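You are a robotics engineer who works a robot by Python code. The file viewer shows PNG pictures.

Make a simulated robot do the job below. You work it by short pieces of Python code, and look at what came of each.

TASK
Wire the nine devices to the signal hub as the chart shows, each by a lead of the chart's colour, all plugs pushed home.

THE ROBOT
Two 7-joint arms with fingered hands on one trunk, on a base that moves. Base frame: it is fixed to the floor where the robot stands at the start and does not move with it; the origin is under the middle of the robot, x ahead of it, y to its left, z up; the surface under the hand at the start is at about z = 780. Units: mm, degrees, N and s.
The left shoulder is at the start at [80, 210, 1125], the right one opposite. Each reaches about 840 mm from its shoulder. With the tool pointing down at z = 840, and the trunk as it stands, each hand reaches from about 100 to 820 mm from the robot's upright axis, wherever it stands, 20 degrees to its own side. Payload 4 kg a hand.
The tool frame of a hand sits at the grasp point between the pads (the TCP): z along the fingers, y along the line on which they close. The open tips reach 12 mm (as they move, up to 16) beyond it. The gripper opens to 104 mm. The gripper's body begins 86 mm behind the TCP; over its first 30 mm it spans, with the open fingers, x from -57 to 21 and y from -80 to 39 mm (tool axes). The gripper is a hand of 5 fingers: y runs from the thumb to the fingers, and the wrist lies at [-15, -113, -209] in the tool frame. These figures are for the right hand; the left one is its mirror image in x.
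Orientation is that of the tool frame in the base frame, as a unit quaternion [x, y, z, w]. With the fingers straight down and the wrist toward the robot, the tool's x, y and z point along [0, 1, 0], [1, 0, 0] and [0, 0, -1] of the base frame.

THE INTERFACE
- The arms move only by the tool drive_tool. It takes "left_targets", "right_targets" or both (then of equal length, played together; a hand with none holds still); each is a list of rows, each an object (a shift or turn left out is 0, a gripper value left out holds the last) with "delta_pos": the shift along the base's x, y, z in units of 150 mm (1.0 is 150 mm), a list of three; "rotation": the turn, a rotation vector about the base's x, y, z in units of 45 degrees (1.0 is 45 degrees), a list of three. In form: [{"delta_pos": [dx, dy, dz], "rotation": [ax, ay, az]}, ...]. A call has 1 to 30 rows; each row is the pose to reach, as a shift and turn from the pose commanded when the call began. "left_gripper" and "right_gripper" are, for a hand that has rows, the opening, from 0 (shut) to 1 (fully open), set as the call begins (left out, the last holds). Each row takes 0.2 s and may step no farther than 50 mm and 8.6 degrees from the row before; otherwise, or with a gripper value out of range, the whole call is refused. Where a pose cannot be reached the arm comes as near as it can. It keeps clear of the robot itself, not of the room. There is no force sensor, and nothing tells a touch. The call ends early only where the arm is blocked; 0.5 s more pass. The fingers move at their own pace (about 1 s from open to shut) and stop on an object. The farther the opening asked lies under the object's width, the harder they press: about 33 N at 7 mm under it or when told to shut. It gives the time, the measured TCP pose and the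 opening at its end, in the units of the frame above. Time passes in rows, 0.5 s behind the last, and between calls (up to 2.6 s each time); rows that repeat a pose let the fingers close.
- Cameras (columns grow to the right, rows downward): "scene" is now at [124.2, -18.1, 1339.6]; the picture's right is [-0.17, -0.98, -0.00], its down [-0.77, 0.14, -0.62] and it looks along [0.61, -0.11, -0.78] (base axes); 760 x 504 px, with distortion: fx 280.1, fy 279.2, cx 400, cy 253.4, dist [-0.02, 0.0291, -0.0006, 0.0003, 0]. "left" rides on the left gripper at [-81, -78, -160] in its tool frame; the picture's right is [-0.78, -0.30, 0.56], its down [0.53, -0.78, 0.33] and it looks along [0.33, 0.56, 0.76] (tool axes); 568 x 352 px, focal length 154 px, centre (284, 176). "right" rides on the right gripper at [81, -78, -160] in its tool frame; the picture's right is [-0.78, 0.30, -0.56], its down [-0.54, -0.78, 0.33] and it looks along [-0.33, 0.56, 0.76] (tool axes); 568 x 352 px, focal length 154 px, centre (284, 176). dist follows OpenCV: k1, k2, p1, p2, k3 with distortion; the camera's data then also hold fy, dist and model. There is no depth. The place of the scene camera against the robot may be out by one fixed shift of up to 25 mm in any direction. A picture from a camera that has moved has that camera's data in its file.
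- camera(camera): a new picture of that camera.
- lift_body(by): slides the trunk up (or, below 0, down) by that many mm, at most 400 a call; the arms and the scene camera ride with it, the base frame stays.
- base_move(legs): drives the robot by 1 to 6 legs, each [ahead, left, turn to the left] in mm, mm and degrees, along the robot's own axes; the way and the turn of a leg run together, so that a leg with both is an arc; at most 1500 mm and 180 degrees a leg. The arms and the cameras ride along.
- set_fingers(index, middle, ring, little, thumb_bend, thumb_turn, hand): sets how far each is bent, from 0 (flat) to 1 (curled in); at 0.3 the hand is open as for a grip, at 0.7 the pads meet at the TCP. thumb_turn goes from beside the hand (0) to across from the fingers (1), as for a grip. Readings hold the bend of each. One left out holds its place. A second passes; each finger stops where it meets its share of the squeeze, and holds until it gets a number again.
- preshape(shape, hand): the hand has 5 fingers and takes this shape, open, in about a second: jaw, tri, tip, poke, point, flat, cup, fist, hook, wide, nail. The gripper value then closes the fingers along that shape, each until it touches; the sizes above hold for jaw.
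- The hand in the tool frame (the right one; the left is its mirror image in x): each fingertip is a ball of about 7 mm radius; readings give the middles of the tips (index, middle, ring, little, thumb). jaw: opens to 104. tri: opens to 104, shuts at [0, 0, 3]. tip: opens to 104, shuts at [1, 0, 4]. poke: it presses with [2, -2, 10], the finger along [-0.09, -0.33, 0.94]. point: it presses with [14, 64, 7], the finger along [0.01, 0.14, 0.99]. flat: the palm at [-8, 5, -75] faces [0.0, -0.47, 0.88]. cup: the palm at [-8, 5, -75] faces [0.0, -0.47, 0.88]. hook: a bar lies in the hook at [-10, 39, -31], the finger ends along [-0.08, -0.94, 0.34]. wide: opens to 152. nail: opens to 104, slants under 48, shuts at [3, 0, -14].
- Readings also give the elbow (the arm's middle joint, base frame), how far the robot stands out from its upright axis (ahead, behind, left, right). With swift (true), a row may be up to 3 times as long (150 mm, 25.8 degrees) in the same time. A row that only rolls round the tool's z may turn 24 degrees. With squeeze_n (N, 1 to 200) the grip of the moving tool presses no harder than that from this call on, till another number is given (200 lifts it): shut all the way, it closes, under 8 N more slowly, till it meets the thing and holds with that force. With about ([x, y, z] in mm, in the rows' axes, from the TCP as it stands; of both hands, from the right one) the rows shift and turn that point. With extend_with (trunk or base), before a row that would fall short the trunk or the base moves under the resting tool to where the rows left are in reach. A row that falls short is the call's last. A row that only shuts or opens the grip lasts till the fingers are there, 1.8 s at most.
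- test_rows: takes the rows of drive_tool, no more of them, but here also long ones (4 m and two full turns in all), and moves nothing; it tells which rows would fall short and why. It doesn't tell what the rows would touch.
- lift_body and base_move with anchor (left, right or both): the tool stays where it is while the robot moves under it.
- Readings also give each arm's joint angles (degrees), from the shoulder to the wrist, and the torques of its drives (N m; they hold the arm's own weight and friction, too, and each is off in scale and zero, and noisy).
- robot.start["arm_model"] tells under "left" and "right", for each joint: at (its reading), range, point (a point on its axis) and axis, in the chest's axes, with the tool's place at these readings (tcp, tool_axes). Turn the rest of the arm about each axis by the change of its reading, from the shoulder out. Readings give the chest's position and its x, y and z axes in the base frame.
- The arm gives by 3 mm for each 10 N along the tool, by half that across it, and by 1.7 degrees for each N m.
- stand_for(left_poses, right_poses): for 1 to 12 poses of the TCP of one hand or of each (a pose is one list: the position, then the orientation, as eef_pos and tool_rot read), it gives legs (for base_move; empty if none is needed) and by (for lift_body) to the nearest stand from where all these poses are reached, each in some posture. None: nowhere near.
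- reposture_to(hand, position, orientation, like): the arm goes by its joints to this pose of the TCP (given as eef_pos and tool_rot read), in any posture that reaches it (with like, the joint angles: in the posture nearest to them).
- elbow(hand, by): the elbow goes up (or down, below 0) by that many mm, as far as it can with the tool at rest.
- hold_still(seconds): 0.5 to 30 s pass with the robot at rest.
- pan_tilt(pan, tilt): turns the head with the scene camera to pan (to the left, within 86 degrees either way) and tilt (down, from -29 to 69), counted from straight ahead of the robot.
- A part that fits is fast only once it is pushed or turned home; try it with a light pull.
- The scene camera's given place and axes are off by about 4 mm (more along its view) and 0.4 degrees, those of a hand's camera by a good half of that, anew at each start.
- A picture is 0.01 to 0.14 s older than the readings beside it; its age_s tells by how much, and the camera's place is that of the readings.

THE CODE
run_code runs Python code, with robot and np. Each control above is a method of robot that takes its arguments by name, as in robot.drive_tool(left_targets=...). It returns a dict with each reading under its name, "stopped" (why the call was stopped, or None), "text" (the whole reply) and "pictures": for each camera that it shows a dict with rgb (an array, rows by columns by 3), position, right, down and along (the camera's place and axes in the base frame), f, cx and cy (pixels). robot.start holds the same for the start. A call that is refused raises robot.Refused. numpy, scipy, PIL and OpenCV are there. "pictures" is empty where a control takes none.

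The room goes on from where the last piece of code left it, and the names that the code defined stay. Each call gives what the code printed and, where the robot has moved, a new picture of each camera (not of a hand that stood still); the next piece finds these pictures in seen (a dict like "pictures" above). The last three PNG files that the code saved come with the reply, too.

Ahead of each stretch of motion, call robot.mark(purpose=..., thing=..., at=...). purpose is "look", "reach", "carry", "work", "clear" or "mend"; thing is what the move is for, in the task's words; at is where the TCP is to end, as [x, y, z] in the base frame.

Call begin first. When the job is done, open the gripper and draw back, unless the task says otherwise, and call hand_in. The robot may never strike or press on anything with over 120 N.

Request:
begin()

```text
The code runs in /workdir/runs/start0.
t: 0.0
left_eef_pos: [501.9, -55.0, 1184.4]
left_tool_rot: [0.707, 0.707, 0.0, -0.001]
left_width: 103.7
left_shape: jaw
left_bend: [0.3, 0.3, 0.3, 0.3, 0.3, 0.97]
left_fingertips: [[-5.7, 57.1, 2.2], [10.8, 58.6, 4.0], [28.8, 60.3, -0.7], [43.1, 56.9, -18.6], [-0.5, -59.2, 2.2]]
left_joint angles: [-6.0, 108.2, -54.4, 67.0, 54.1, -115.4, 57.9]
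left_joint torques: [-0.07, 10.26, 3.83, -0.08, -0.83, 0.1, -0.23]
left_elbow: [370.8, 195.5, 1208.1]
right_eef_pos: [393.2, -463.2, 1098.8]
right_tool_rot: [0.707, 0.707, -0.001, -0.001]
right_width: 103.7
right_shape: jaw
right_bend: [0.3, 0.3, 0.3, 0.3, 0.3, 0.97]
right_fingertips: [[6.3, 58.1, 3.5], [-11.0, 59.4, 3.5], [-27.8, 59.2, -0.1], [-43.2, 57.0, -18.7], [0.3, -59.1, 1.9]]
right_joint angles: [75.6, 77.0, -26.5, 94.4, 71.0, -115.4, -0.7]
right_joint torques: [-0.71, 12.56, 3.36, -0.11, 0.12, 0.82, 0.02]
right_elbow: [144.6, -491.1, 1040.1]
trunk travel left (down, up): [-500.0, 340.0]
robot x, y, heading: [-0.9, -2.6, -0.1]
stands out: [579.0, 270.0, 279.0, 554.0]
chest position: [2.2, -2.9, 1124.8]
chest axes: [[1.0, 0.0, -0.0025], [0.0, 1.0, 0.0016], [0.0025, -0.0016, 1.0]]
head pan, tilt: [-10.0, 51.2]
at 0 s; pictures: scene, right, left
```

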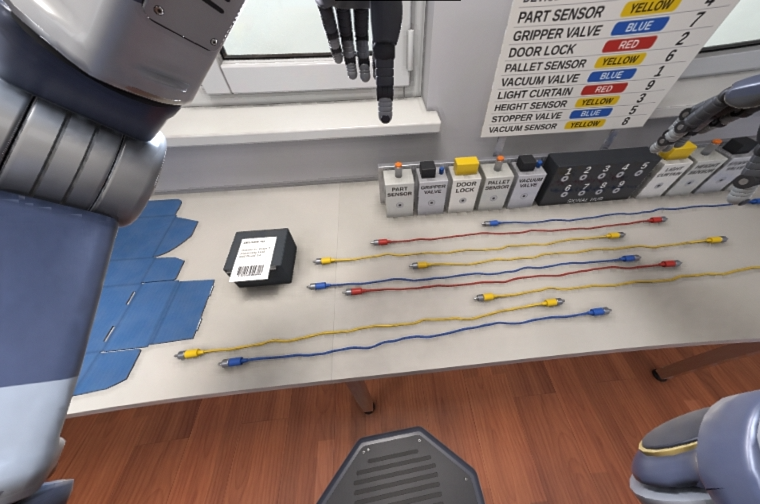

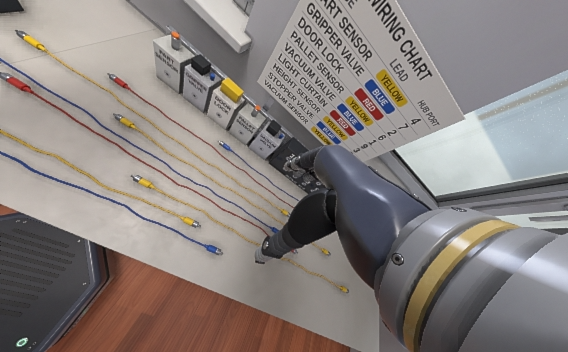

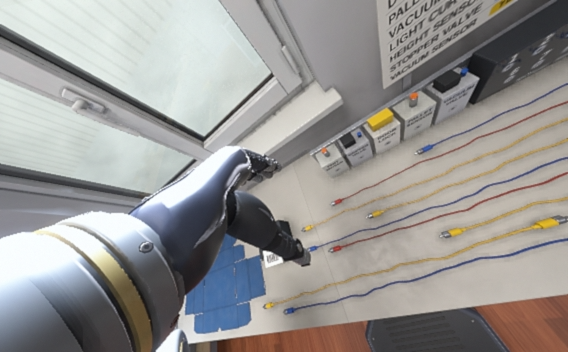

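```python
import numpy as np, cv2, json
from PIL import Image
s=robot.start
for k,v in s.items():
    if k=='pictures':
        for c,p in v.items():
            print(c,{kk:(vv if kk!='rgb' else vv.shape) for kk,vv in p.items()})
    else: print(k,':',v)
def save(rgb,name,box=None,sc=2):
    im=rgb
    if box: im=rgb[box[1]:box[3],box[0]:box[2]]
    im=cv2.resize(np.ascontiguousarray(im),None,fx=sc,fy=sc,interpolation=cv2.INTER_CUBIC)
    Image.fromarray(im).save(name)
save(s['pictures']['scene']['rgb'],'a.png',(370,0,760,260),4)
```

```text
stopped : None
text : t: 0.0
left_eef_pos: [501.9, -55.0, 1184.4]
left_tool_rot: [0.707, 0.707, 0.0, -0.001]
left_width: 103.7
left_shape: jaw
left_bend: [0.3, 0.3, 0.3, 0.3, 0.3, 0.97]
left_fingertips: [[-5.7, 57.1, 2.2], [10.8, 58.6, 4.0], [28.8, 60.3, -0.7], [43.1, 56.9, -18.6], [-0.5, -59.2, 2.2]]
left_joint angles: [-6.0, 108.2, -54.4, 67.0, 54.1, -115.4, 57.9]
left_joint torques: [-0.07, 10.26, 3.83, -0.08, -0.83, 0.1, -0.23]
left_elbow: [370.8, 195.5, 1208.1]
right_eef_pos: [393.2, -463.2, 1098.8]
right_tool_rot: [0.707, 0.707, -0.001, -0.001]
right_width: 103.7
right_shape: jaw
right_bend: [0.3, 0.3, 0.3, 0.3, 0.3, 0.97]
right_fingertips: [[6.3, 58.1, 3.5], [-11.0, 59.4, 3.5], [-27.8, 59.2, -0.1], [-43.2, 57.0, -18.7], [0.3, -59.1, 1.9]]
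right_joint angles: [75.6, 77.0, -26.5, 94.4, 71.0, -115.4, -0.7]
right_joint torques: [-0.71, 12.56, 3.36, -0.11, 0.12, 0.82, 0.02]
right_elbow: [144.6, -491.1, 1040.1]
trunk travel left (down, up): [-500.0, 340.0]
robot x, y, heading: [-0.9, -2.6, -0.1]
stands out: [579.0, 270.0, 279.0, 554.0]
chest position: [2.2, -2.9, 1124.8]
chest axes: [[1.0, 0.0, -0.0025], [0.0, 1.0, 0.0016], [0.0025, -0.0016, 1.0]]
head pan, tilt: [-10.0, 51.2]
t : 0.0
left_eef_pos : [501.9, -55.0, 1184.4]
left_tool_rot : [0.707, 0.707, 0.0, -0.001]
left_width : 103.7
left_shape : jaw
left_bend : [0.3, 0.3, 0.3, 0.3, 0.3, 0.97]
left_fingertips : [[-5.7, 57.1, 2.2], [10.8, 58.6, 4.0], [28.8, 60.3, -0.7], [43.1, 56.9, -18.6], [-0.5, -59.2, 2.2]]
left_joint angles : [-6.0, 108.2, -54.4, 67.0, 54.1, -115.4, 57.9]
left_joint torques : [-0.07, 10.26, 3.83, -0.08, -0.83, 0.1, -0.23]
left_elbow : [370.8, 195.5, 1208.1]
right_eef_pos : [393.2, -463.2, 1098.8]
right_tool_rot : [0.707, 0.707, -0.001, -0.001]
right_width : 103.7
right_shape : jaw
right_bend : [0.3, 0.3, 0.3, 0.3, 0.3, 0.97]
right_fingertips : [[6.3, 58.1, 3.5], [-11.0, 59.4, 3.5], [-27.8, 59.2, -0.1], [-43.2, 57.0, -18.7], [0.3, -59.1, 1.9]]
right_joint angles : [75.6, 77.0, -26.5, 94.4, 71.0, -115.4, -0.7]
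right_joint torques : [-0.71, 12.56, 3.36, -0.11, 0.12, 0.82, 0.02]
right_elbow : [144.6, -491.1, 1040.1]
trunk travel left (down, up) : [-500.0, 340.0]
robot x, y, heading : [-0.9, -2.6, -0.1]
stands out : [579.0, 270.0, 279.0, 554.0]
chest position : [2.2, -2.9, 1124.8]
chest axes : [[1.0, 0.0, -0.0025], [0.0, 1.0, 0.0016], [0.0025, -0.0016, 1.0]]
head pan, tilt : [-10.0, 51.2]
scene {'position': array([ 124.2,  -18.1, 1339.6]), 'right': array([-0.1731, -0.9849, -0.0011]), 'down': array([-0.7693,  0.136 , -0.6242]), 'along': array([ 0.6149, -0.1072, -0.7812]), 'f': 280.1, 'cx': 400.0, 'cy': 253.4, 'fy': 279.2, 'dist': array([-0.02  ,  0.0291, -0.0006,  0.0003,  0.    ]), 'model': 'radial', 'age_s': 0.037, 'rgb': (504, 760, 3)}
right {'position': array([ 315.2, -380.3, 1257.9]), 'right': array([ 0.2961, -0.7773,  0.5552]), 'down': array([-0.7771, -0.534 , -0.3331]), 'along': array([ 0.5554, -0.3329, -0.7622]), 'f': 153.9, 'cx': 284.0, 'cy': 176.0, 'age_s': 0.044, 'rgb': (352, 568, 3)}
left {'position': array([ 425. , -135.7, 1345. ]), 'right': array([-0.2972, -0.7744, -0.5585]), 'down': array([-0.7772,  0.536 , -0.3296]), 'along': array([ 0.5546,  0.3361, -0.7612]), 'f': 153.9, 'cx': 284.0, 'cy': 176.0, 'age_s': 0.022, 'rgb': (352, 568, 3)}
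arm_model : {'left': {'at': [-6.0, 108.2, -54.36, 66.98, 54.06, -115.42, 57.92], 'range': [[-107.0, 107.0], [-66.0, 124.0], [-147.0, 147.0], [2.0, 147.0], [-164.0, 164.0], [-115.0, 115.0], [-172.0, 172.0]], 'point': [[77.1, 211.9, 70.0], [77.2, 211.8, 0.0], [162.2, 202.9, 28.3], [365.8, 197.9, 83.3], [358.1, 120.2, 142.6], [383.3, -35.7, 271.8], [425.6, -35.7, 216.0]], 'axis': [[-0.0025, 0.0016, 1.0], [-0.1045, -0.9945, 0.0013], [-0.944, 0.0987, -0.3148], [0.1934, -0.6073, -0.7706], [-0.1232, 0.7642, -0.6331], [-0.6746, -0.5324, -0.5114], [-0.6045, 0.0008, 0.7966]], 'slides': [False, False, False, False, False, False, False], 'tcp': [497.5, -50.9, 63.0], 'tool_axes': [[-0.0007, 1.0, -0.0016], [1.0, 0.0007, 0.0034], [0.0034, -0.0016, -1.0]]}, 'right': {'at': [75.59, 76.98, -26.53, 94.41, 70.99, -115.36, -0.74], 'range': [[-107.0, 107.0], [-66.0, 124.0], [-147.0, 147.0], [2.0, 147.0], [-164.0, 164.0], [-115.0, 115.0], [-172.0, 172.0]], 'point': [[77.1, -208.1, 70.6], [77.2, -208.2, 0.6], [99.1, -293.2, -19.5], [140.5, -489.8, -83.8], [179.2, -471.7, 4.5], [273.1, -473.7, 185.6], [315.4, -473.9, 129.9]], 'axis': [[0.0025, -0.0016, -1.0], [-0.9685, -0.2489, -0.002], [0.2431, -0.944, -0.2231], [-0.8426, -0.3194, 0.4336], [0.4605, -0.0098, 0.8876], [-0.0104, -0.9999, -0.0056], [0.6049, -0.0018, -0.7963]], 'slides': [False, False, False, False, False, False, False], 'tcp': [387.4, -459.2, -23.2], 'tool_axes': [[0.0, 1.0, -0.0022], [1.0, 0.0, 0.0038], [0.0038, -0.0022, -1.0]]}}
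at 0 s; pictures: a.png
```

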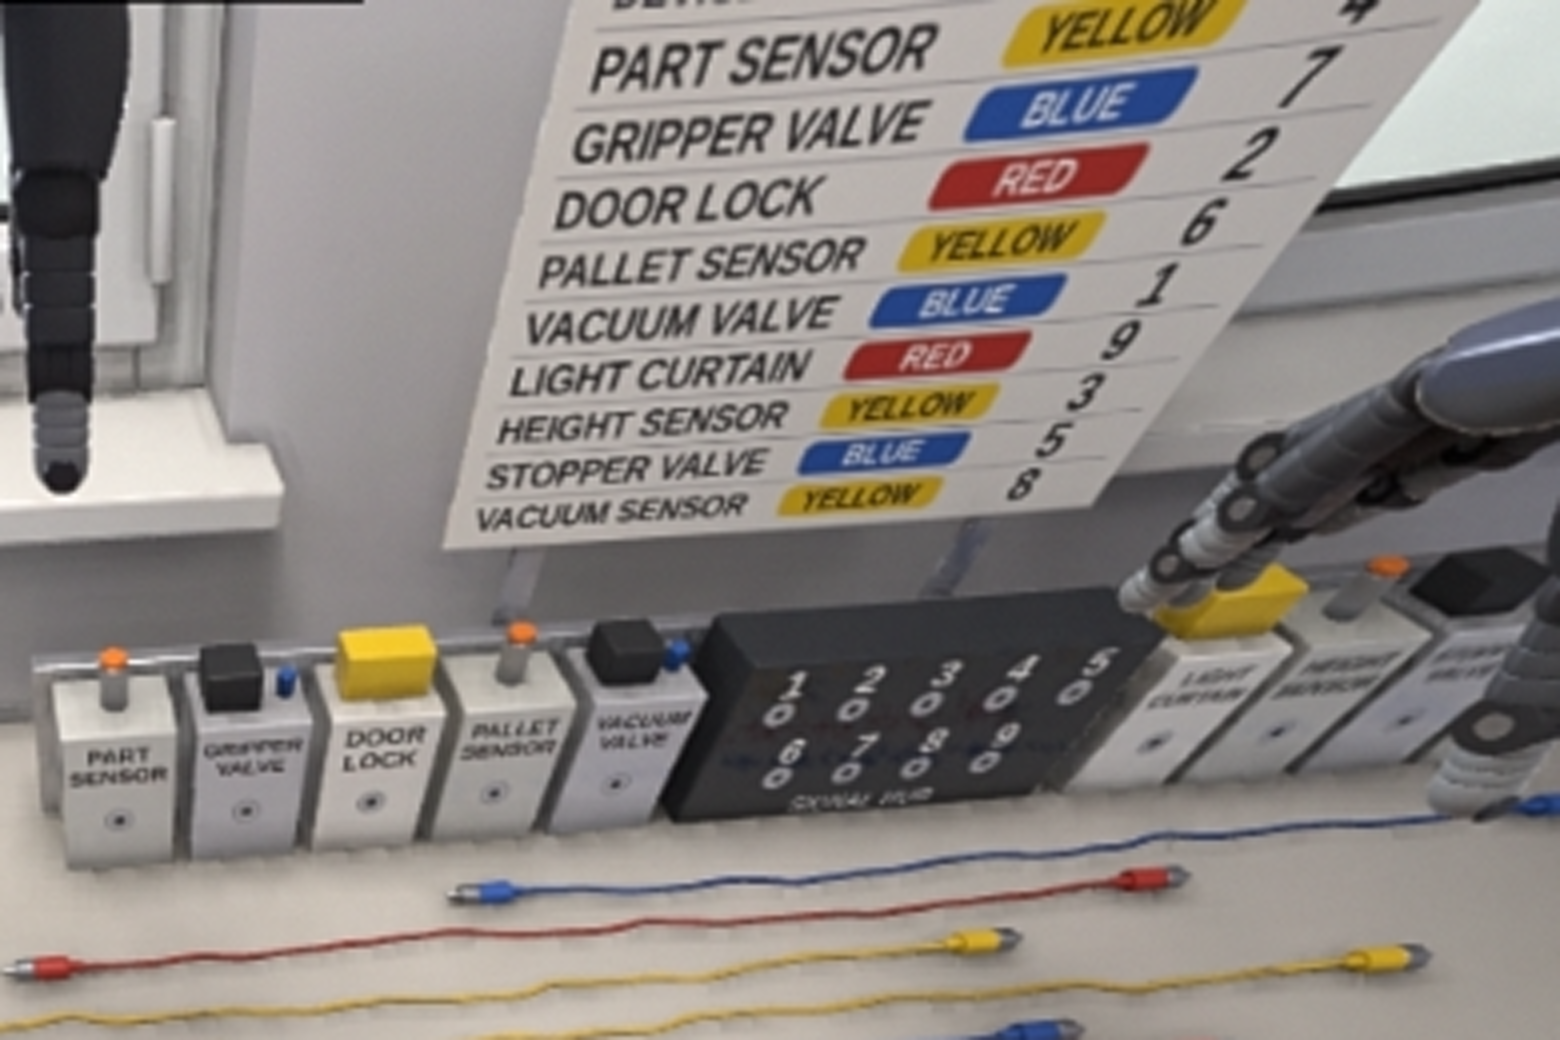

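```python
P0=s['pictures']
save(P0['scene']['rgb'],'a.png',(160,180,760,400),3)
save(P0['right']['rgb'],'b.png',(0,0,400,300),4)
save(P0['left']['rgb'],'c.png',(240,0,568,330),4)
```

```text
at 0 s; pictures: a.png, b.png, c.png
```

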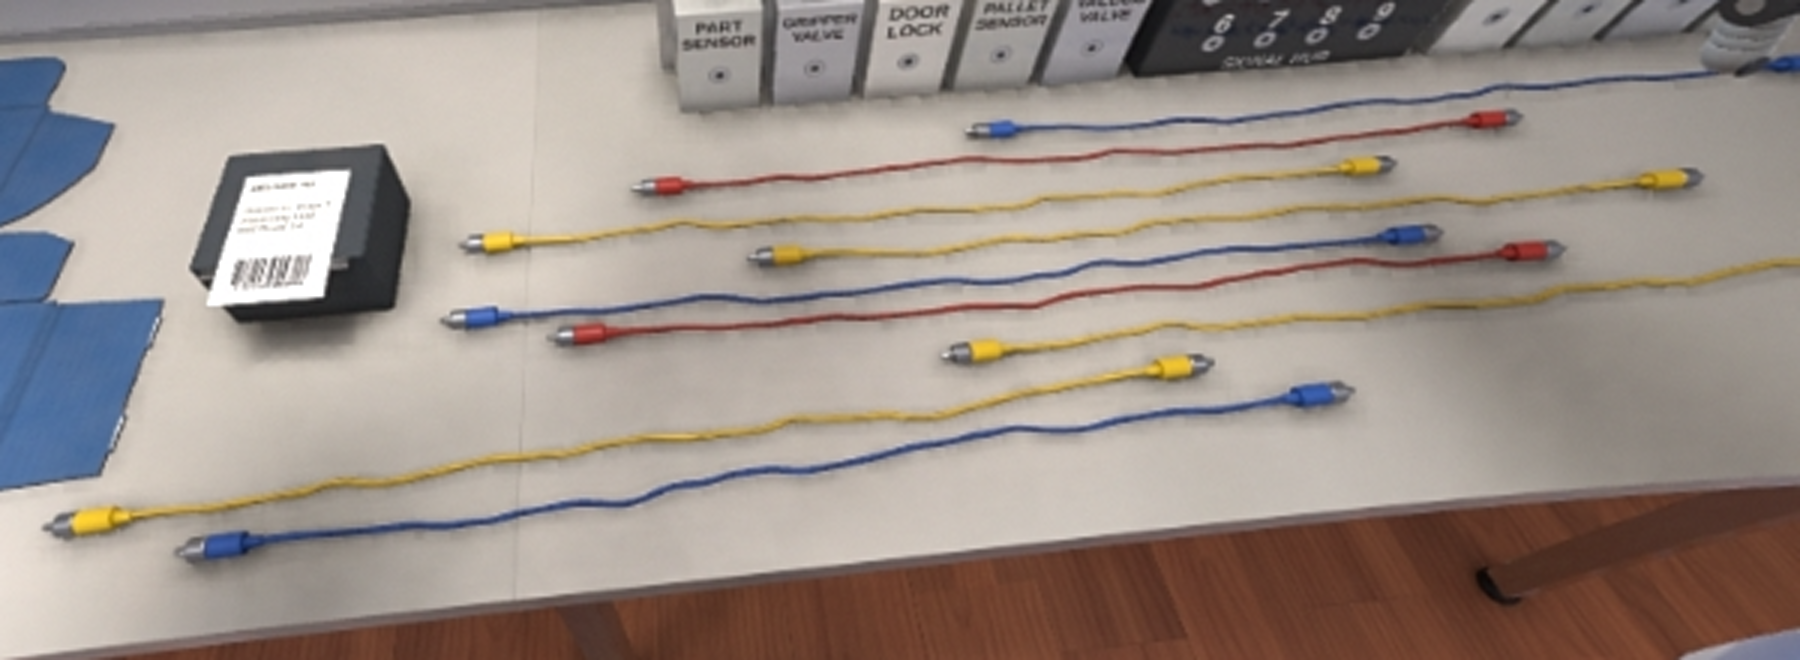

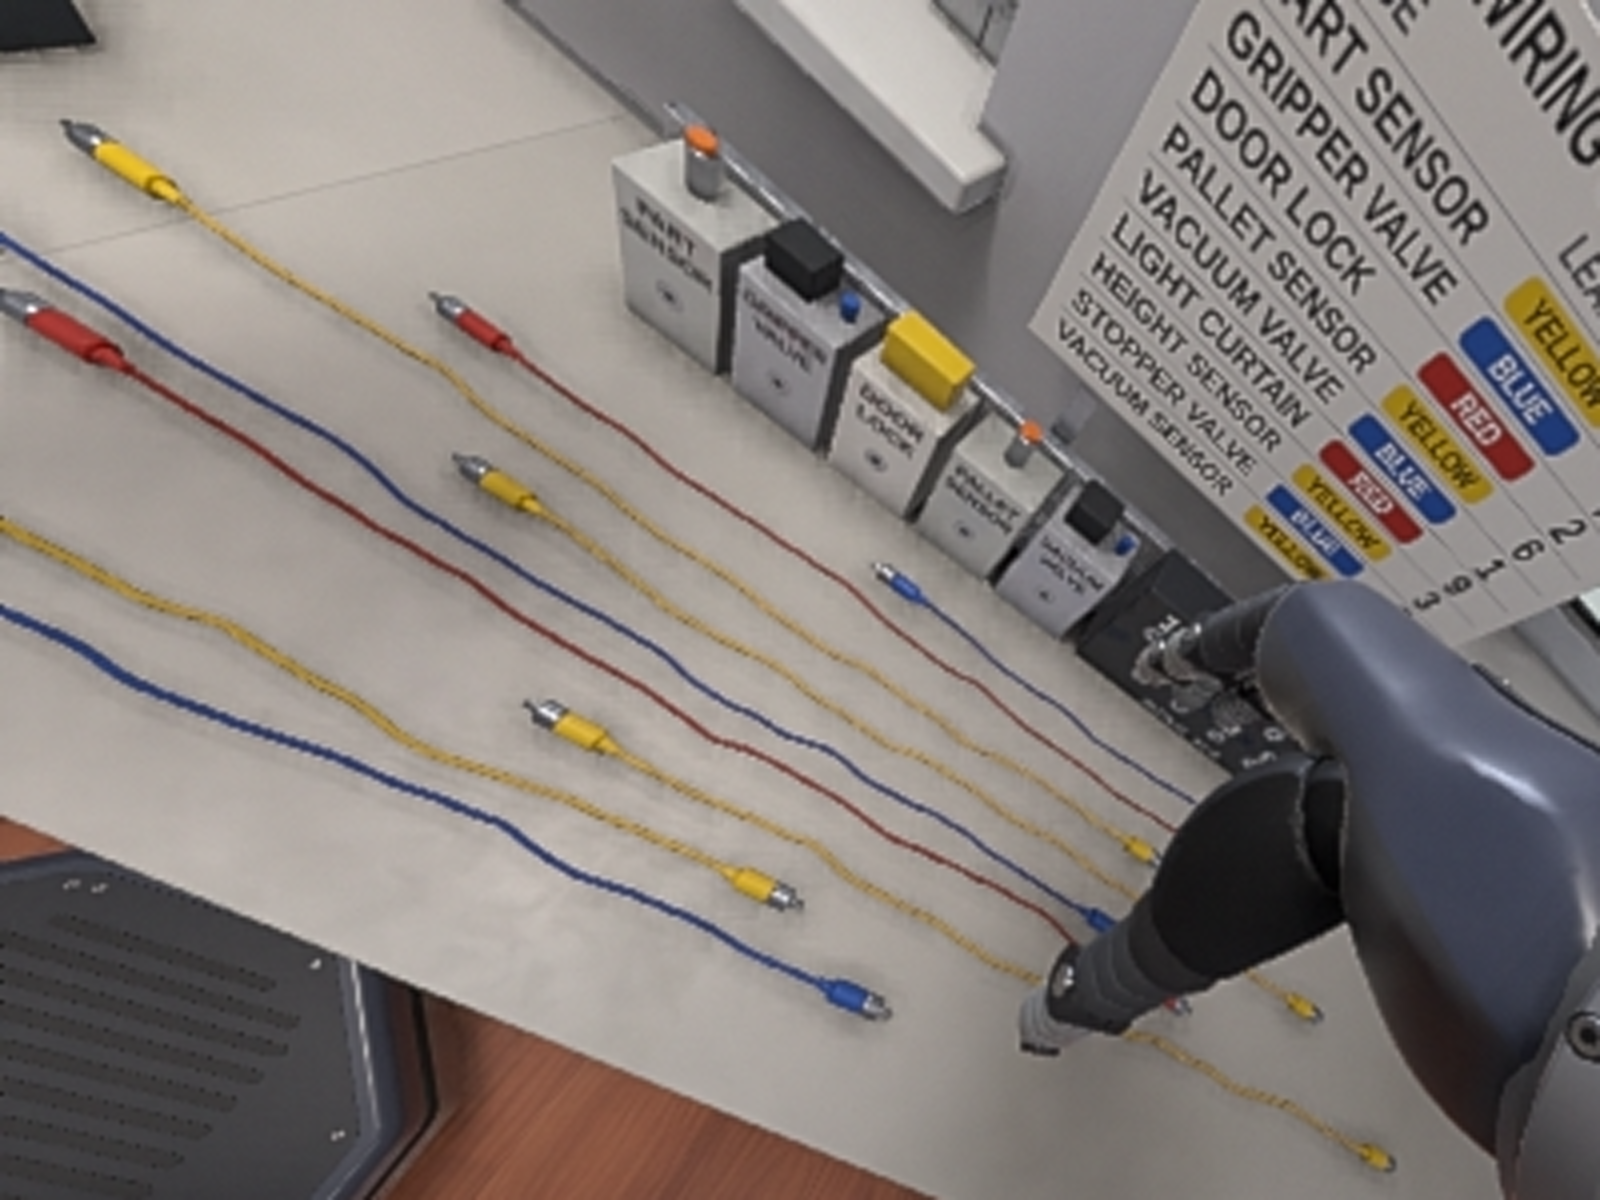

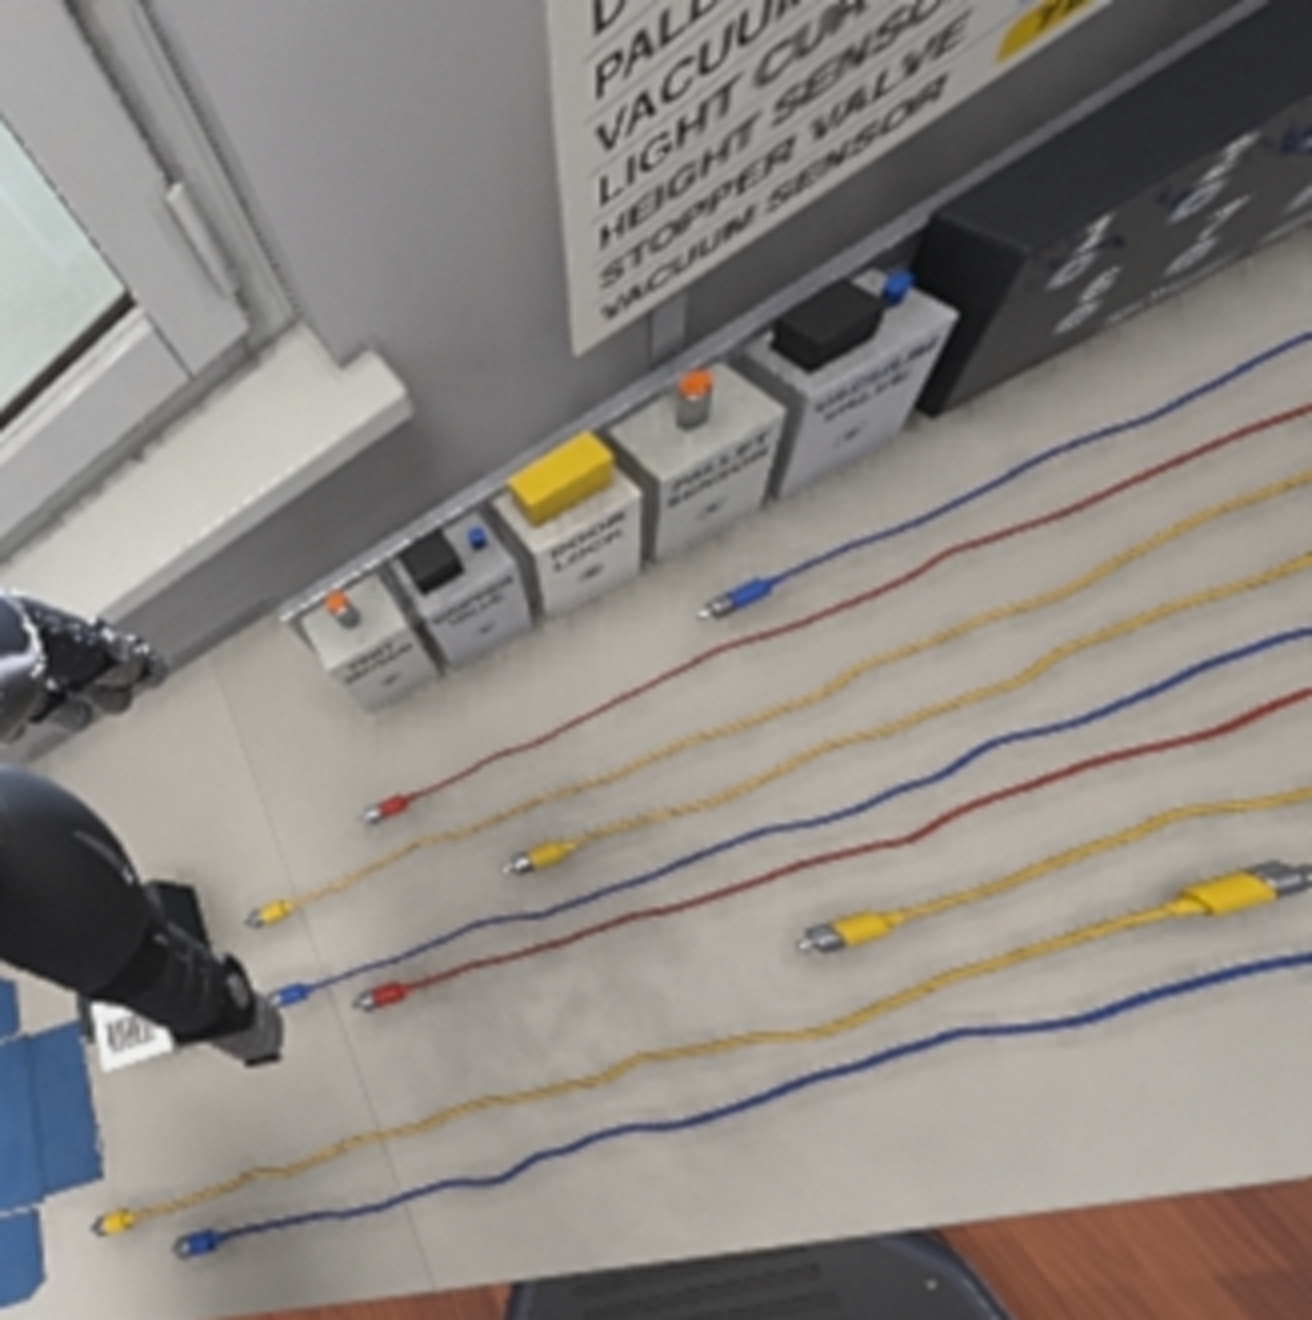

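```python
from scipy.spatial.transform import Rotation as Ro
from scipy.optimize import least_squares
np.set_printoptions(precision=2,suppress=True,linewidth=160)
def camR(c):
    R=np.array([c['right'],c['down'],c['along']],float)
    U,_,Vt=np.linalg.svd(R); return U@Vt
def camK(c):
    return np.array([[c['f'],0,c['cx']],[0,c.get('fy',c['f']),c['cy']],[0,0,1.]])
def proj(c,P):
    P=np.atleast_2d(np.array(P,float))
    q=(P-c['position'])@camR(c).T
    x=q[:,0]/q[:,2]; y=q[:,1]/q[:,2]
    if 'dist' in c:
        k1,k2,p1,p2,k3=c['dist']; r2=x*x+y*y; g=1+k1*r2+k2*r2**2+k3*r2**3
        x,y=x*g+2*p1*x*y+p2*(r2+2*x*x), y*g+p1*(r2+2*y*y)+2*p2*x*y
    return np.c_[c['f']*x+c['cx'],c.get('fy',c['f'])*y+c['cy']]
def ray(c,uv):
    if 'dist' in c:
        xy=cv2.undistortPointsIter(np.array([[uv]],float),camK(c),np.array(c['dist'],float),None,None,(3,100,1e-10))[0,0]
    else: xy=np.array([(uv[0]-c['cx'])/c['f'],(uv[1]-c['cy'])/c['f']])
    d=camR(c).T@np.array([xy[0],xy[1],1.]); return d/np.linalg.norm(d)
def hit(c,uv,val,ax=2):
    d=ray(c,uv); o=np.array(c['position'],float); return o+d*(val-o[ax])/d[ax]
def tri(obs):
    A=np.zeros((3,3));b=np.zeros(3)
    for c,uv in obs:
        d=ray(c,uv);M=np.eye(3)-np.outer(d,d);A+=M;b+=M@c['position']
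    P=np.linalg.solve(A,b)
    return P,[proj(c,P)[0]-uv for c,uv in obs]
robot.mark(purpose='look',thing='devices and signal hub',at=[393,-463,1099])
r=robot.pan_tilt(pan=-35,tilt=45)
print(r['text'])
print(r['pictures'].keys())
```

```text
t: 1.3
left_eef_pos: [501.9, -54.9, 1184.3]
left_tool_rot: [0.707, 0.707, 0.0, -0.001]
left_width: 103.7
left_shape: jaw
left_bend: [0.3, 0.3, 0.3, 0.3, 0.3, 0.97]
left_fingertips: [[-5.7, 57.1, 2.2], [10.8, 58.6, 4.0], [28.8, 60.3, -0.7], [43.1, 56.9, -18.6], [-0.5, -59.2, 2.2]]
left_joint angles: [-6.0, 108.2, -54.4, 66.9, 54.1, -115.5, 57.9]
left_joint torques: [-0.17, 10.5, 3.85, -0.32, -0.83, 0.12, -0.22]
left_elbow: [370.8, 195.5, 1208.1]
right_eef_pos: [393.1, -463.2, 1098.9]
right_tool_rot: [0.707, 0.707, -0.001, -0.001]
right_width: 103.7
right_shape: jaw
right_bend: [0.3, 0.3, 0.3, 0.3, 0.3, 0.97]
right_fingertips: [[6.3, 58.1, 3.5], [-11.0, 59.4, 3.5], [-27.8, 59.2, -0.1], [-43.2, 57.0, -18.7], [0.3, -59.1, 1.9]]
right_joint angles: [75.6, 77.0, -26.5, 94.3, 71.0, -115.4, -0.7]
right_joint torques: [-0.11, 11.81, 3.93, 0.18, 0.24, 0.81, 0.03]
right_elbow: [144.6, -491.1, 1040.1]
trunk travel left (down, up): [-500.0, 340.0]
robot x, y, heading: [-0.9, -2.6, -0.1]
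stands out: [580.0, 270.0, 279.0, 554.0]
chest position: [2.2, -2.9, 1124.8]
chest axes: [[1.0, 0.0, -0.0025], [0.0, 1.0, 0.0016], [0.0025, -0.0016, 1.0]]
head pan, tilt: [-34.9, 45.1]
dict_keys([])
at 1 s; pictures: scene
```

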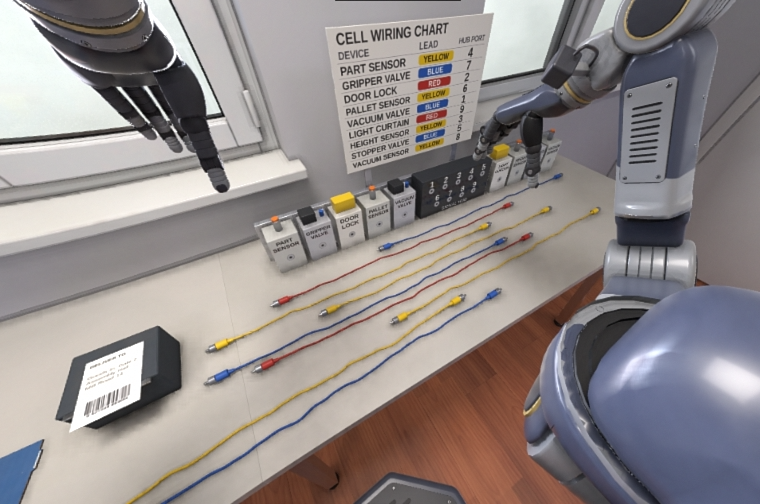

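```python
S1=seen['scene']; print({k:v for k,v in S1.items() if k!='rgb'})
S0=P0['scene'];R0=P0['right'];L0=P0['left']
def up(u,v,box,sc): return np.array([box[0]+(u+0.5)/sc-0.5,box[1]+(v+0.5)/sc-0.5])
bS=(370,0);bR=(0,0);bL=(240,0)
socS=[(119,820),(246,811),(371,802),(493,793),(615,783)]
socR=[(669,297),(778,383),(876,461),(964,531),(1046,595)]
socL=[(391,679),(487,629),(591,572),(713,508),(851,434)]
for a,b,c in zip(socS,socR,socL):
    P,e=tri([(R0,up(*b,bR,4)),(L0,up(*c,bL,4))]); print('RL',P,np.round(e,2).tolist(), 'scene resid',proj(S0,P)[0]-up(*a,bS,4))
# plugs (coloured body centre)
plS=[(998,129),(668,186),(497,242),(785,256),(590,334),(986,351),(1175,368)]
plR=[(904,587),(480,329),(125,167),(505,490),(66,337),(580,731),(755,885)]
plL=[(746,595),(392,807),(272,912),(546,855),(388,994),(862,929),(1226,894)]
for a,b,c in zip(plS,plR,plL):
    P,e=tri([(R0,up(*b,bR,4)),(L0,up(*c,bL,4))]); print('RL',P,np.round(e,2).tolist(), 'scene resid',proj(S0,P)[0]-up(*a,(160,180),3), hit(S0,up(*a,(160,180),3),P[2]))
save(S1['rgb'],'a.png',(380,110,620,320),6)
```

```text
{'position': array([ 115.2,  -59.3, 1349.8]), 'right': array([-0.57, -0.82,  0.  ]), 'down': array([-0.58,  0.41, -0.7 ]), 'along': array([ 0.58, -0.4 , -0.71]), 'f': 280.1, 'cx': 400.0, 'cy': 253.4, 'fy': 279.2, 'dist': array([-0.02,  0.03, -0.  ,  0.  ,  0.  ]), 'model': 'radial', 'age_s': 0.031}
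RL [ 687.38 -111.26  834.73] [[0.26, -0.07], [0.01, 0.2]] scene resid [-1.31  0.15]
RL [ 678.47 -196.15  838.75] [[0.1, -0.03], [0.0, 0.09]] scene resid [-1.32 -0.24]
RL [ 674.29 -278.67  837.28] [[0.1, -0.04], [0.0, 0.11]] scene resid [-2.64 -0.07]
RL [ 666.43 -361.24  839.74] [[0.01, -0.0], [-0.0, 0.01]] scene resid [-2.95 -0.1 ]
RL [ 661.69 -444.66  839.02] [[-0.2, 0.09], [0.05, -0.31]] scene resid [-4.06  0.27]
RL [ 612.26 -347.71  802.12] [[-0.06, 0.03], [0.0, -0.08]] scene resid [-3.2  -0.58] [ 608.68 -355.4   802.12]
RL [599.49 -52.24 799.5 ] [[-0.06, 0.01], [-0.0, -0.04]] scene resid [-1.08 -1.16] [595.08 -54.44 799.5 ]
RL [567.11  93.32 793.58] [[0.7, 0.01], [0.01, 0.27]] scene resid [-0.97 -0.76] [564.31  90.99 793.58]
RL [ 512.19 -134.47  799.94] [[-0.03, 0.01], [-0.0, -0.02]] scene resid [-1.33 -2.24] [ 505.09 -136.14  799.94]
RL [468.55  24.72 795.33] [[0.51, -0.03], [0.02, 0.2]] scene resid [-1.1  -2.04] [462.77  22.69 795.33]
RL [ 405.02 -255.55  802.44] [[-0.57, 0.25], [-0.14, -0.5]] scene resid [-4.22 -4.05] [ 393.65 -261.    802.44]
RL [ 369.11 -381.91  800.94] [[-0.47, 0.3], [-0.25, -0.61]] scene resid [-6.54 -4.14] [ 357.16 -390.84  800.94]
at 1 s; pictures: a.png
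```

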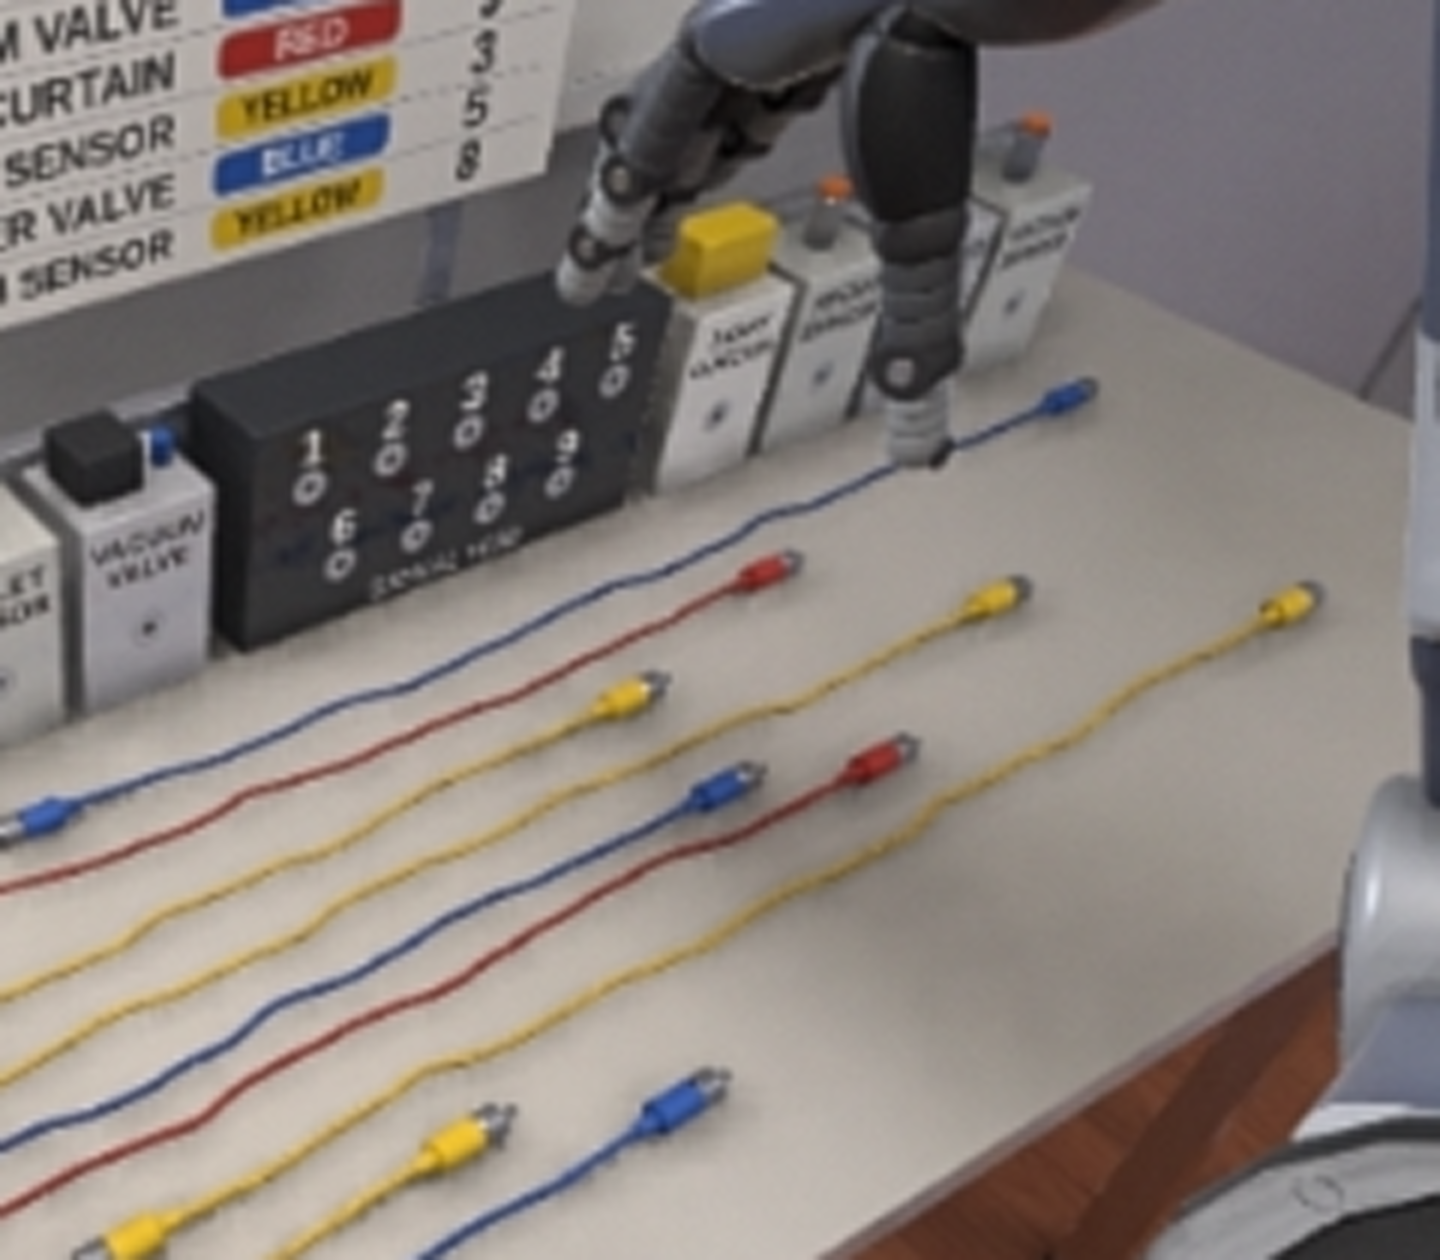

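```python
pts={'chartBL':((1030,325),(575,355),(443,549)),'sillTopFront':((1005,165),(410,395),(283,487)),'dev1 top front left':((613,160),(338,668),(55,712)),'dev1 bot front left':((627,305),(366,712),(68,868)),
'hub top back left':((1178,550),(930,216),(718,617)),'hub bot front left':((1080,657),(935,416),(680,820)),'orange1':((702,140),(337,603),(114,660)),'orange2':((1030,432),(695,383),(522,634)),'rail':((672,105),(281,613),(35,657))}
for k,(b,c,a) in pts.items():
    P,e=tri([(R0,up(*b,bR,4)),(L0,up(*c,bL,4))]); print(k,P,np.round(e,2).tolist(), proj(S0,P)[0]-up(*a,bS,4))
AM=s['arm_model']
def fk_chest(hand,q):
    m=AM[hand]; R=np.eye(3); t=np.zeros(3); J=[]
    for i in range(7):
        a=np.array(m['axis'][i]);a=a/np.linalg.norm(a); p=np.array(m['point'][i])
        J.append((R@p+t,R@a))
        Ri=Ro.from_rotvec(a*np.radians(q[i]-m['at'][i])).as_matrix()
        t=R@(p-Ri@p)+t; R=R@Ri
    T=np.array(m['tool_axes']).T
    return R@np.array(m['tcp'])+t, R@T, J
for h in ['left','right']:
    p,R,J=fk_chest(h,np.zeros(7)); print(h,p,'\n',R); 
    for j in J: print('  ',j[0],j[1])
```

```text
chartBL [ 745.52 -322.37  972.65] [[0.12, -0.06], [-0.01, 0.17]] [-3.66  1.21]
sillTopFront [ 799.26 -244.34 1000.98] [[-5.4, 1.84], [0.54, -6.17]] [ 1.85 -2.03]
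dev1 top front left [679.83 -85.94 913.03] [[0.29, -0.06], [0.01, 0.21]] [4.77 6.08]
dev1 bot front left [695.08 -73.49 789.61] [[0.08, -0.02], [0.0, 0.06]] [-2.17  0.08]
hub top back left [ 716.86 -509.37  921.58] [[-0.54, 0.22], [0.34, -1.05]] [-5.71  1.43]
hub bot front left [ 663.52 -509.06  790.56] [[-0.24, 0.11], [0.08, -0.39]] [-5.37  1.16]
orange1 [ 715.23 -113.47  937.73] [[0.1, -0.03], [0.01, 0.08]] [-1.35  0.84]
orange2 [ 696.48 -362.85  939.82] [[0.35, -0.16], [-0.06, 0.5]] [-4.11  0.87]
rail [756.75 -67.66 912.43] [[0.67, -0.19], [0.05, 0.51]] [-1.5   2.68]
left [  43.96  195.47 -835.49] 
 [[-0.   0.8 -0.6]
 [ 1.  -0.  -0. ]
 [-0.  -0.6 -0.8]]
   [ 77.1 211.9  70. ] [-0.  0.  1.]
   [ 77.2  211.79   0.  ] [ 0. -1.  0.]
   [ 77.38 211.65 -90.03] [-0.  0.  1.]
   [  57.9   211.29 -300.08] [ 0. -1.  0.]
   [  78.2   211.14 -396.01] [-0.  0.  1.]
   [  78.68  210.87 -600.05] [ 0. -1.  0.]
   [  78.79  210.76 -670.07] [-0.  0.  1.]
right [  44.21 -194.58 -834.97] 
 [[-0.   0.8 -0.6]
 [ 1.  -0.  -0. ]
 [-0.  -0.6 -0.8]]
   [  77.1 -208.1   70.6] [ 0. -0. -1.]
   [  77.24 -208.28    0.6 ] [ 0. -1.  0.]
   [  77.47 -208.41  -89.45] [ 0. -0. -1.]
   [  58.   -208.79 -299.5 ] [ 0. -1.  0.]
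   [  78.3  -208.85 -395.47] [ 0. -0. -1.]
   [  78.86 -209.18 -599.47] [-0. -1.  0.]
   [  79.04 -209.36 -669.41] [ 0. -0. -1.]
at 1 s; pictures: none, as the robot has not moved
```

```python
def unit(v): v=np.array(v,float); return v/np.linalg.norm(v)
def grip_R(hand,d,a,phi=0):
    """plug axis d toward the index side, tilt a; phi rolls the hand toward the finger side"""
    d=unit(d); u=unit(np.array([0,0,1.])-d*d[2])
    sg=1 if hand=='right' else -1
    u=Ro.from_rotvec(d*np.radians(phi)*sg).apply(u)
    a=np.radians(a)
    xi=np.cos(a)*d+np.sin(a)*u; z=np.sin(a)*d-np.cos(a)*u
    x=xi*sg; y=np.cross(z,x)
    return np.c_[x,y,z]
def ik(hand,p,R,chest,q0,yaw=0):
    rg=np.array(AM[hand]['range']); Rc=Ro.from_euler('z',yaw,degrees=True).as_matrix()
    pc=Rc.T@(np.array(p)-chest); RR=Rc.T@R; q0=np.clip(np.array(q0,float),rg[:,0]+1.1,rg[:,1]-1.1)
    def f(q):
        pp,Rq,_=fk_chest(hand,q)
        return np.r_[(pp-pc),Ro.from_matrix(Rq@RR.T).as_rotvec()*200,(q-q0)*0.004]
    r=least_squares(f,q0,bounds=(rg[:,0]+1,rg[:,1]-1))
    pp,Rq,J=fk_chest(hand,r.x)
    return r.x,np.linalg.norm(r.fun[:6]),Rc@J[3][0]+chest
# rough places of all plugs (scene picture, z=797)
PL={'1L':(998,129),'2L':(668,186),'2R':(1490,119),'3L':(497,242),'3R':(1362,166),'4L':(785,256),'4R':(1667,179),'5L':(481,317),'5R':(1408,236),'6L':(590,334),'6R':(1527,251),'7L':(986,351),'8L':(95,521),'8R':(1175,368),'9L':(225,545),'9R':(1313,395)}
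for k,v in PL.items(): print(k,hit(S0,up(*v,(160,180),3),797))
for k,v in {'1R':(1063,400),'7R':(1288,607),'2R':(765,572),'4R':(993,600)}.items(): print(k,hit(S1,up(*v,(380,110),6),797))
for uv in [(100,410),(400,375),(755,340)]: print('edge',hit(S0,uv,789))
ch=np.array([2,-3,1125.])
q=AM['right']['at']
for nm,p,R in [('pick',[612,-348,795],grip_R('right',[0.07,1,0],25))]+[('ins%d'%ph,[650,-196,835],grip_R('right',[1,-0.07,0],25,ph)) for ph in (0,15,30,45)]:
    q1,e,el=ik('right',p,R,ch,q); print(nm,q1,round(e,1),el)
    if nm=='pick': q=q1
```

```text
1L [ 613.29 -358.62  797.  ]
2L [597.26 -54.61 797.  ]
2R [ 546.68 -801.67  797.  ]
3L [561.55  90.31 797.  ]
3R [ 514.58 -653.67  797.  ]
4L [ 507.17 -136.78  797.  ]
4R [ 457.01 -884.47  797.  ]
5L [491. 103. 797.]
5R [ 438.45 -640.19  797.  ]
6L [461.73  22.56 797.  ]
6R [ 408.98 -719.84  797.  ]
7L [ 396.38 -263.45  797.  ]
8L [377.13 347.21 797.  ]
8R [ 358.87 -393.57  797.  ]
9L [346.36 262.57 797.  ]
9R [ 322.02 -478.62  797.  ]
1R [  562.97 -1105.49   797.  ]
7R [  361.61 -1008.3    797.  ]
2R [ 547.14 -800.    797.  ]
4R [ 457.81 -882.26  797.  ]
edge [308.2  470.25 789.  ]
edge [269.78 -43.03 789.  ]
edge [ 223.17 -737.    789.  ]
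pick [ 49.14  46.75 -39.42  61.59  56.87 -66.59  -5.73] 0.0 [ 206.19 -377.18  909.35]
ins0 [   5.32   56.52  -47.49   57.32   -5.7  -103.25  126.76] 0.0 [ 320.1  -248.77  949.5 ]
ins15 [  9.88  53.65 -39.58  63.84   1.37 -99.87 124.73] 0.0 [ 306.62 -264.03  936.02]
ins30 [ 14.48  51.08 -33.31  67.61  11.27 -95.98 122.7 ] 0.0 [ 292.86 -277.98  924.75]
ins45 [ 19.49  48.86 -29.21  68.56  23.61 -91.55 120.49] 0.0 [ 278.71 -292.39  915.71]
at 1 s; pictures: none, as the robot has not moved
```

```python
LOG=[]   # all pictures with readings
def brief(r,keys=('eef_pos','tool_rot','width','bend','fingertips','joint angles','elbow')):
    print('t',r['t'],'stopped',r['stopped'],'base',r['robot x, y, heading'],'chest',r['chest position'])
    for h in ('left','right'):
        print(' ',h,*[f"{k}={r[h+'_'+k]}" for k in keys if h+'_'+k in r])
robot.mark(purpose='reach',thing='left plug of the blue lead nearest the devices',at=[612,-352,795])
r=robot.preshape(shape='tip',hand='right'); brief(r); ST=r
```

```text
t 2.2 stopped None base [-0.9, -2.6, -0.1] chest [2.1, -2.9, 1124.8]
  left eef_pos=[501.8, -55.0, 1184.4] tool_rot=[0.707, 0.707, 0.001, -0.002] width=103.7 bend=[0.3, 0.3, 0.3, 0.3, 0.3, 0.97] fingertips=[[-5.7, 57.1, 2.2], [10.8, 58.6, 4.0], [28.8, 60.3, -0.7], [43.1, 56.9, -18.6], [-0.5, -59.2, 2.2]] joint angles=[-6.0, 108.2, -54.4, 66.9, 54.1, -115.5, 57.9] elbow=[370.8, 195.5, 1208.1]
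  right eef_pos=[392.9, -463.3, 1098.9] tool_rot=[0.707, 0.707, -0.001, -0.001] width=103.1 bend=[0.31, 0.92, 0.93, 0.92, 0.3, 0.97] fingertips=[[1.1, 58.2, 3.3], [-8.4, -3.0, -45.5], [-25.0, -6.8, -52.4], [-36.2, -8.6, -56.0], [0.3, -59.1, 1.9]] joint angles=[75.6, 77.0, -26.5, 94.4, 71.0, -115.4, -0.7] elbow=[144.6, -491.1, 1040.1]
at 2 s; pictures: scene
```

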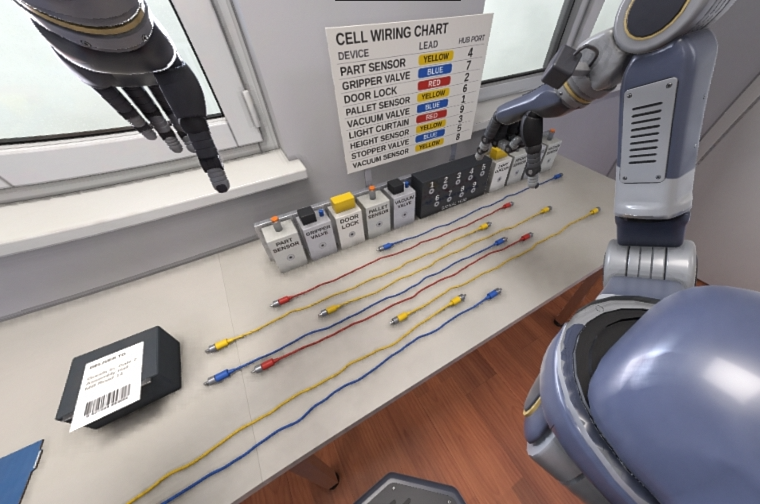

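```python
from scipy.interpolate import PchipInterpolator
def pose(h,st=None):
    st=st or ST
    return np.array(st[h+'_eef_pos'],float),Ro.from_quat(st[h+'_tool_rot']).as_matrix()
def dense(p0,R0_,wps,N=400):
    ps=np.array([p0]+[w[0] for w in wps],float); Rs=[R0_]+[w[1] for w in wps]
    rv=np.array([Ro.from_matrix(R@R0_.T).as_rotvec() for R in Rs])
    seg=[max(np.linalg.norm(ps[i+1]-ps[i])/45,np.degrees(Ro.from_matrix(Rs[i+1]@Rs[i].T).magnitude())/8,1e-3) for i in range(len(ps)-1)]
    t=np.r_[0,np.cumsum(seg)]; tt=np.linspace(0,t[-1],N)
    if len(ps)==2:
        P=ps[0]+np.outer(tt/t[-1],ps[1]-ps[0]); V=np.outer(tt/t[-1],rv[1])
    else:
        P=PchipInterpolator(t,ps)(tt); V=PchipInterpolator(t,rv)(tt)
    rr=Ro.from_rotvec(V)
    c=np.maximum(np.linalg.norm(np.diff(P,axis=0),axis=1)/45,np.degrees((rr[1:]*rr[:-1].inv()).magnitude())/8)+1e-9
    return P,V,np.r_[0,np.cumsum(c)]
def prof(n):
    k=np.arange(n)+0.5; ra=min(2.5,n/2); v=np.minimum(1,np.minimum(k/ra,(n-k)/ra)); return np.cumsum(v)/v.sum(),v.max()/v.sum()
def plan(left=None,right=None,speed=1.0,n=None,start=None):
    D={}
    for h,w in (('left',left),('right',right)):
        if w is not None:
            p0,R0_=(start or {}).get(h) or pose(h); D[h]=(p0,R0_)+dense(p0,R0_,w)
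    L=max(d[4][-1] for d in D.values())
    if n is None:
        n=1
        while prof(n)[1]*L>speed and n<30: n+=1
    u=prof(n)[0]; out={}
    for h,(p0,R0_,P,V,c) in D.items():
        rows=[]
        for x in u:
            p=np.array([np.interp(x*c[-1],c,P[:,i]) for i in range(3)]); v=np.array([np.interp(x*c[-1],c,V[:,i]) for i in range(3)])
            rows.append({'delta_pos':((p-p0)/150).tolist(),'rotation':(np.degrees(v)/45).tolist()})
        out[h+'_targets']=rows
    return out
def go(left=None,right=None,speed=1.0,n=None,show=True,**kw):
    global ST
    pl=plan(left,right,speed,n)
    r=robot.drive_tool(**pl,**kw); ST=r
    if show:
        print('rows',len(next(iter(pl.values()))),'t',r['t'],'stopped',r['stopped'],'chest',r['chest position'])
        for h,w in (('left',left),('right',right)):
            if w is not None:
                p,R=pose(h); print(' ',h,p,'err',p-w[-1][0],np.degrees(Ro.from_matrix(R@w[-1][1].T).as_rotvec()),'w',r[h+'_width'],'q',r[h+'_joint angles'],'el',r[h+'_elbow'])
    return r
def snap(*cams,tag=''):
    out={}
    for c in cams:
        r=robot.camera(camera=c); p=dict(r['pictures'][c]); p['cam']=c; p['st']={k:v for k,v in r.items() if k not in('pictures','text')}; p['tag']=tag; p['id']=len(LOG); LOG.append(p); out[c]=p
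    return out
for c,p in list(P0.items())+[('scene',S1)]:
    p=dict(p);p['cam']=c;p['tag']='start';p['id']=len(LOG);p['st']={k:v for k,v in s.items() if k not in('pictures','text','arm_model')};LOG.append(p)
def dirz(deg): return np.array([np.cos(np.radians(deg)),np.sin(np.radians(deg)),0])
A=23
Rr=grip_R('right',dirz(86),A); Rl=grip_R('left',dirz(-80),A)
pl=plan(left=[([500,70,910],Rl)],right=[([590,-352,890],Rr)])
t=robot.test_rows(**pl); print(len(pl['left_targets']),t['text'])
print(ik('left',[500,70,910],Rl,ch,ST['left_joint angles']))
for uv in [(235,232),(288,228),(222,268),(297,247)]: print('box',hit(S0,uv,850))
```

```text
10 every row is in reach
left fingertips at the last pose, as now bent (base frame): [[558.0, 75.0, 911.0], [557.0, 90.0, 903.0], [555.0, 107.0, 900.0], [548.0, 128.0, 912.0], [442.0, 60.0, 909.0]]
right fingertips at the last pose, as now bent (base frame): [[647.0, -352.0, 888.0], [584.0, -376.0, 929.0], [579.0, -393.0, 928.0], [576.0, -405.0, 928.0], [530.0, -345.0, 888.0]]
(array([ 39.83,  55.44, -71.31, 112.35,  34.28, -83.94,  72.  ]), np.float64(0.0008342471781677513), array([254.44, 378.9 , 949.61]))
box [642.97 292.49 850.  ]
box [634.46 168.11 850.  ]
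box [536.39 299.89 850.  ]
box [568.99 143.34 850.  ]
at 2 s; pictures: scene
```

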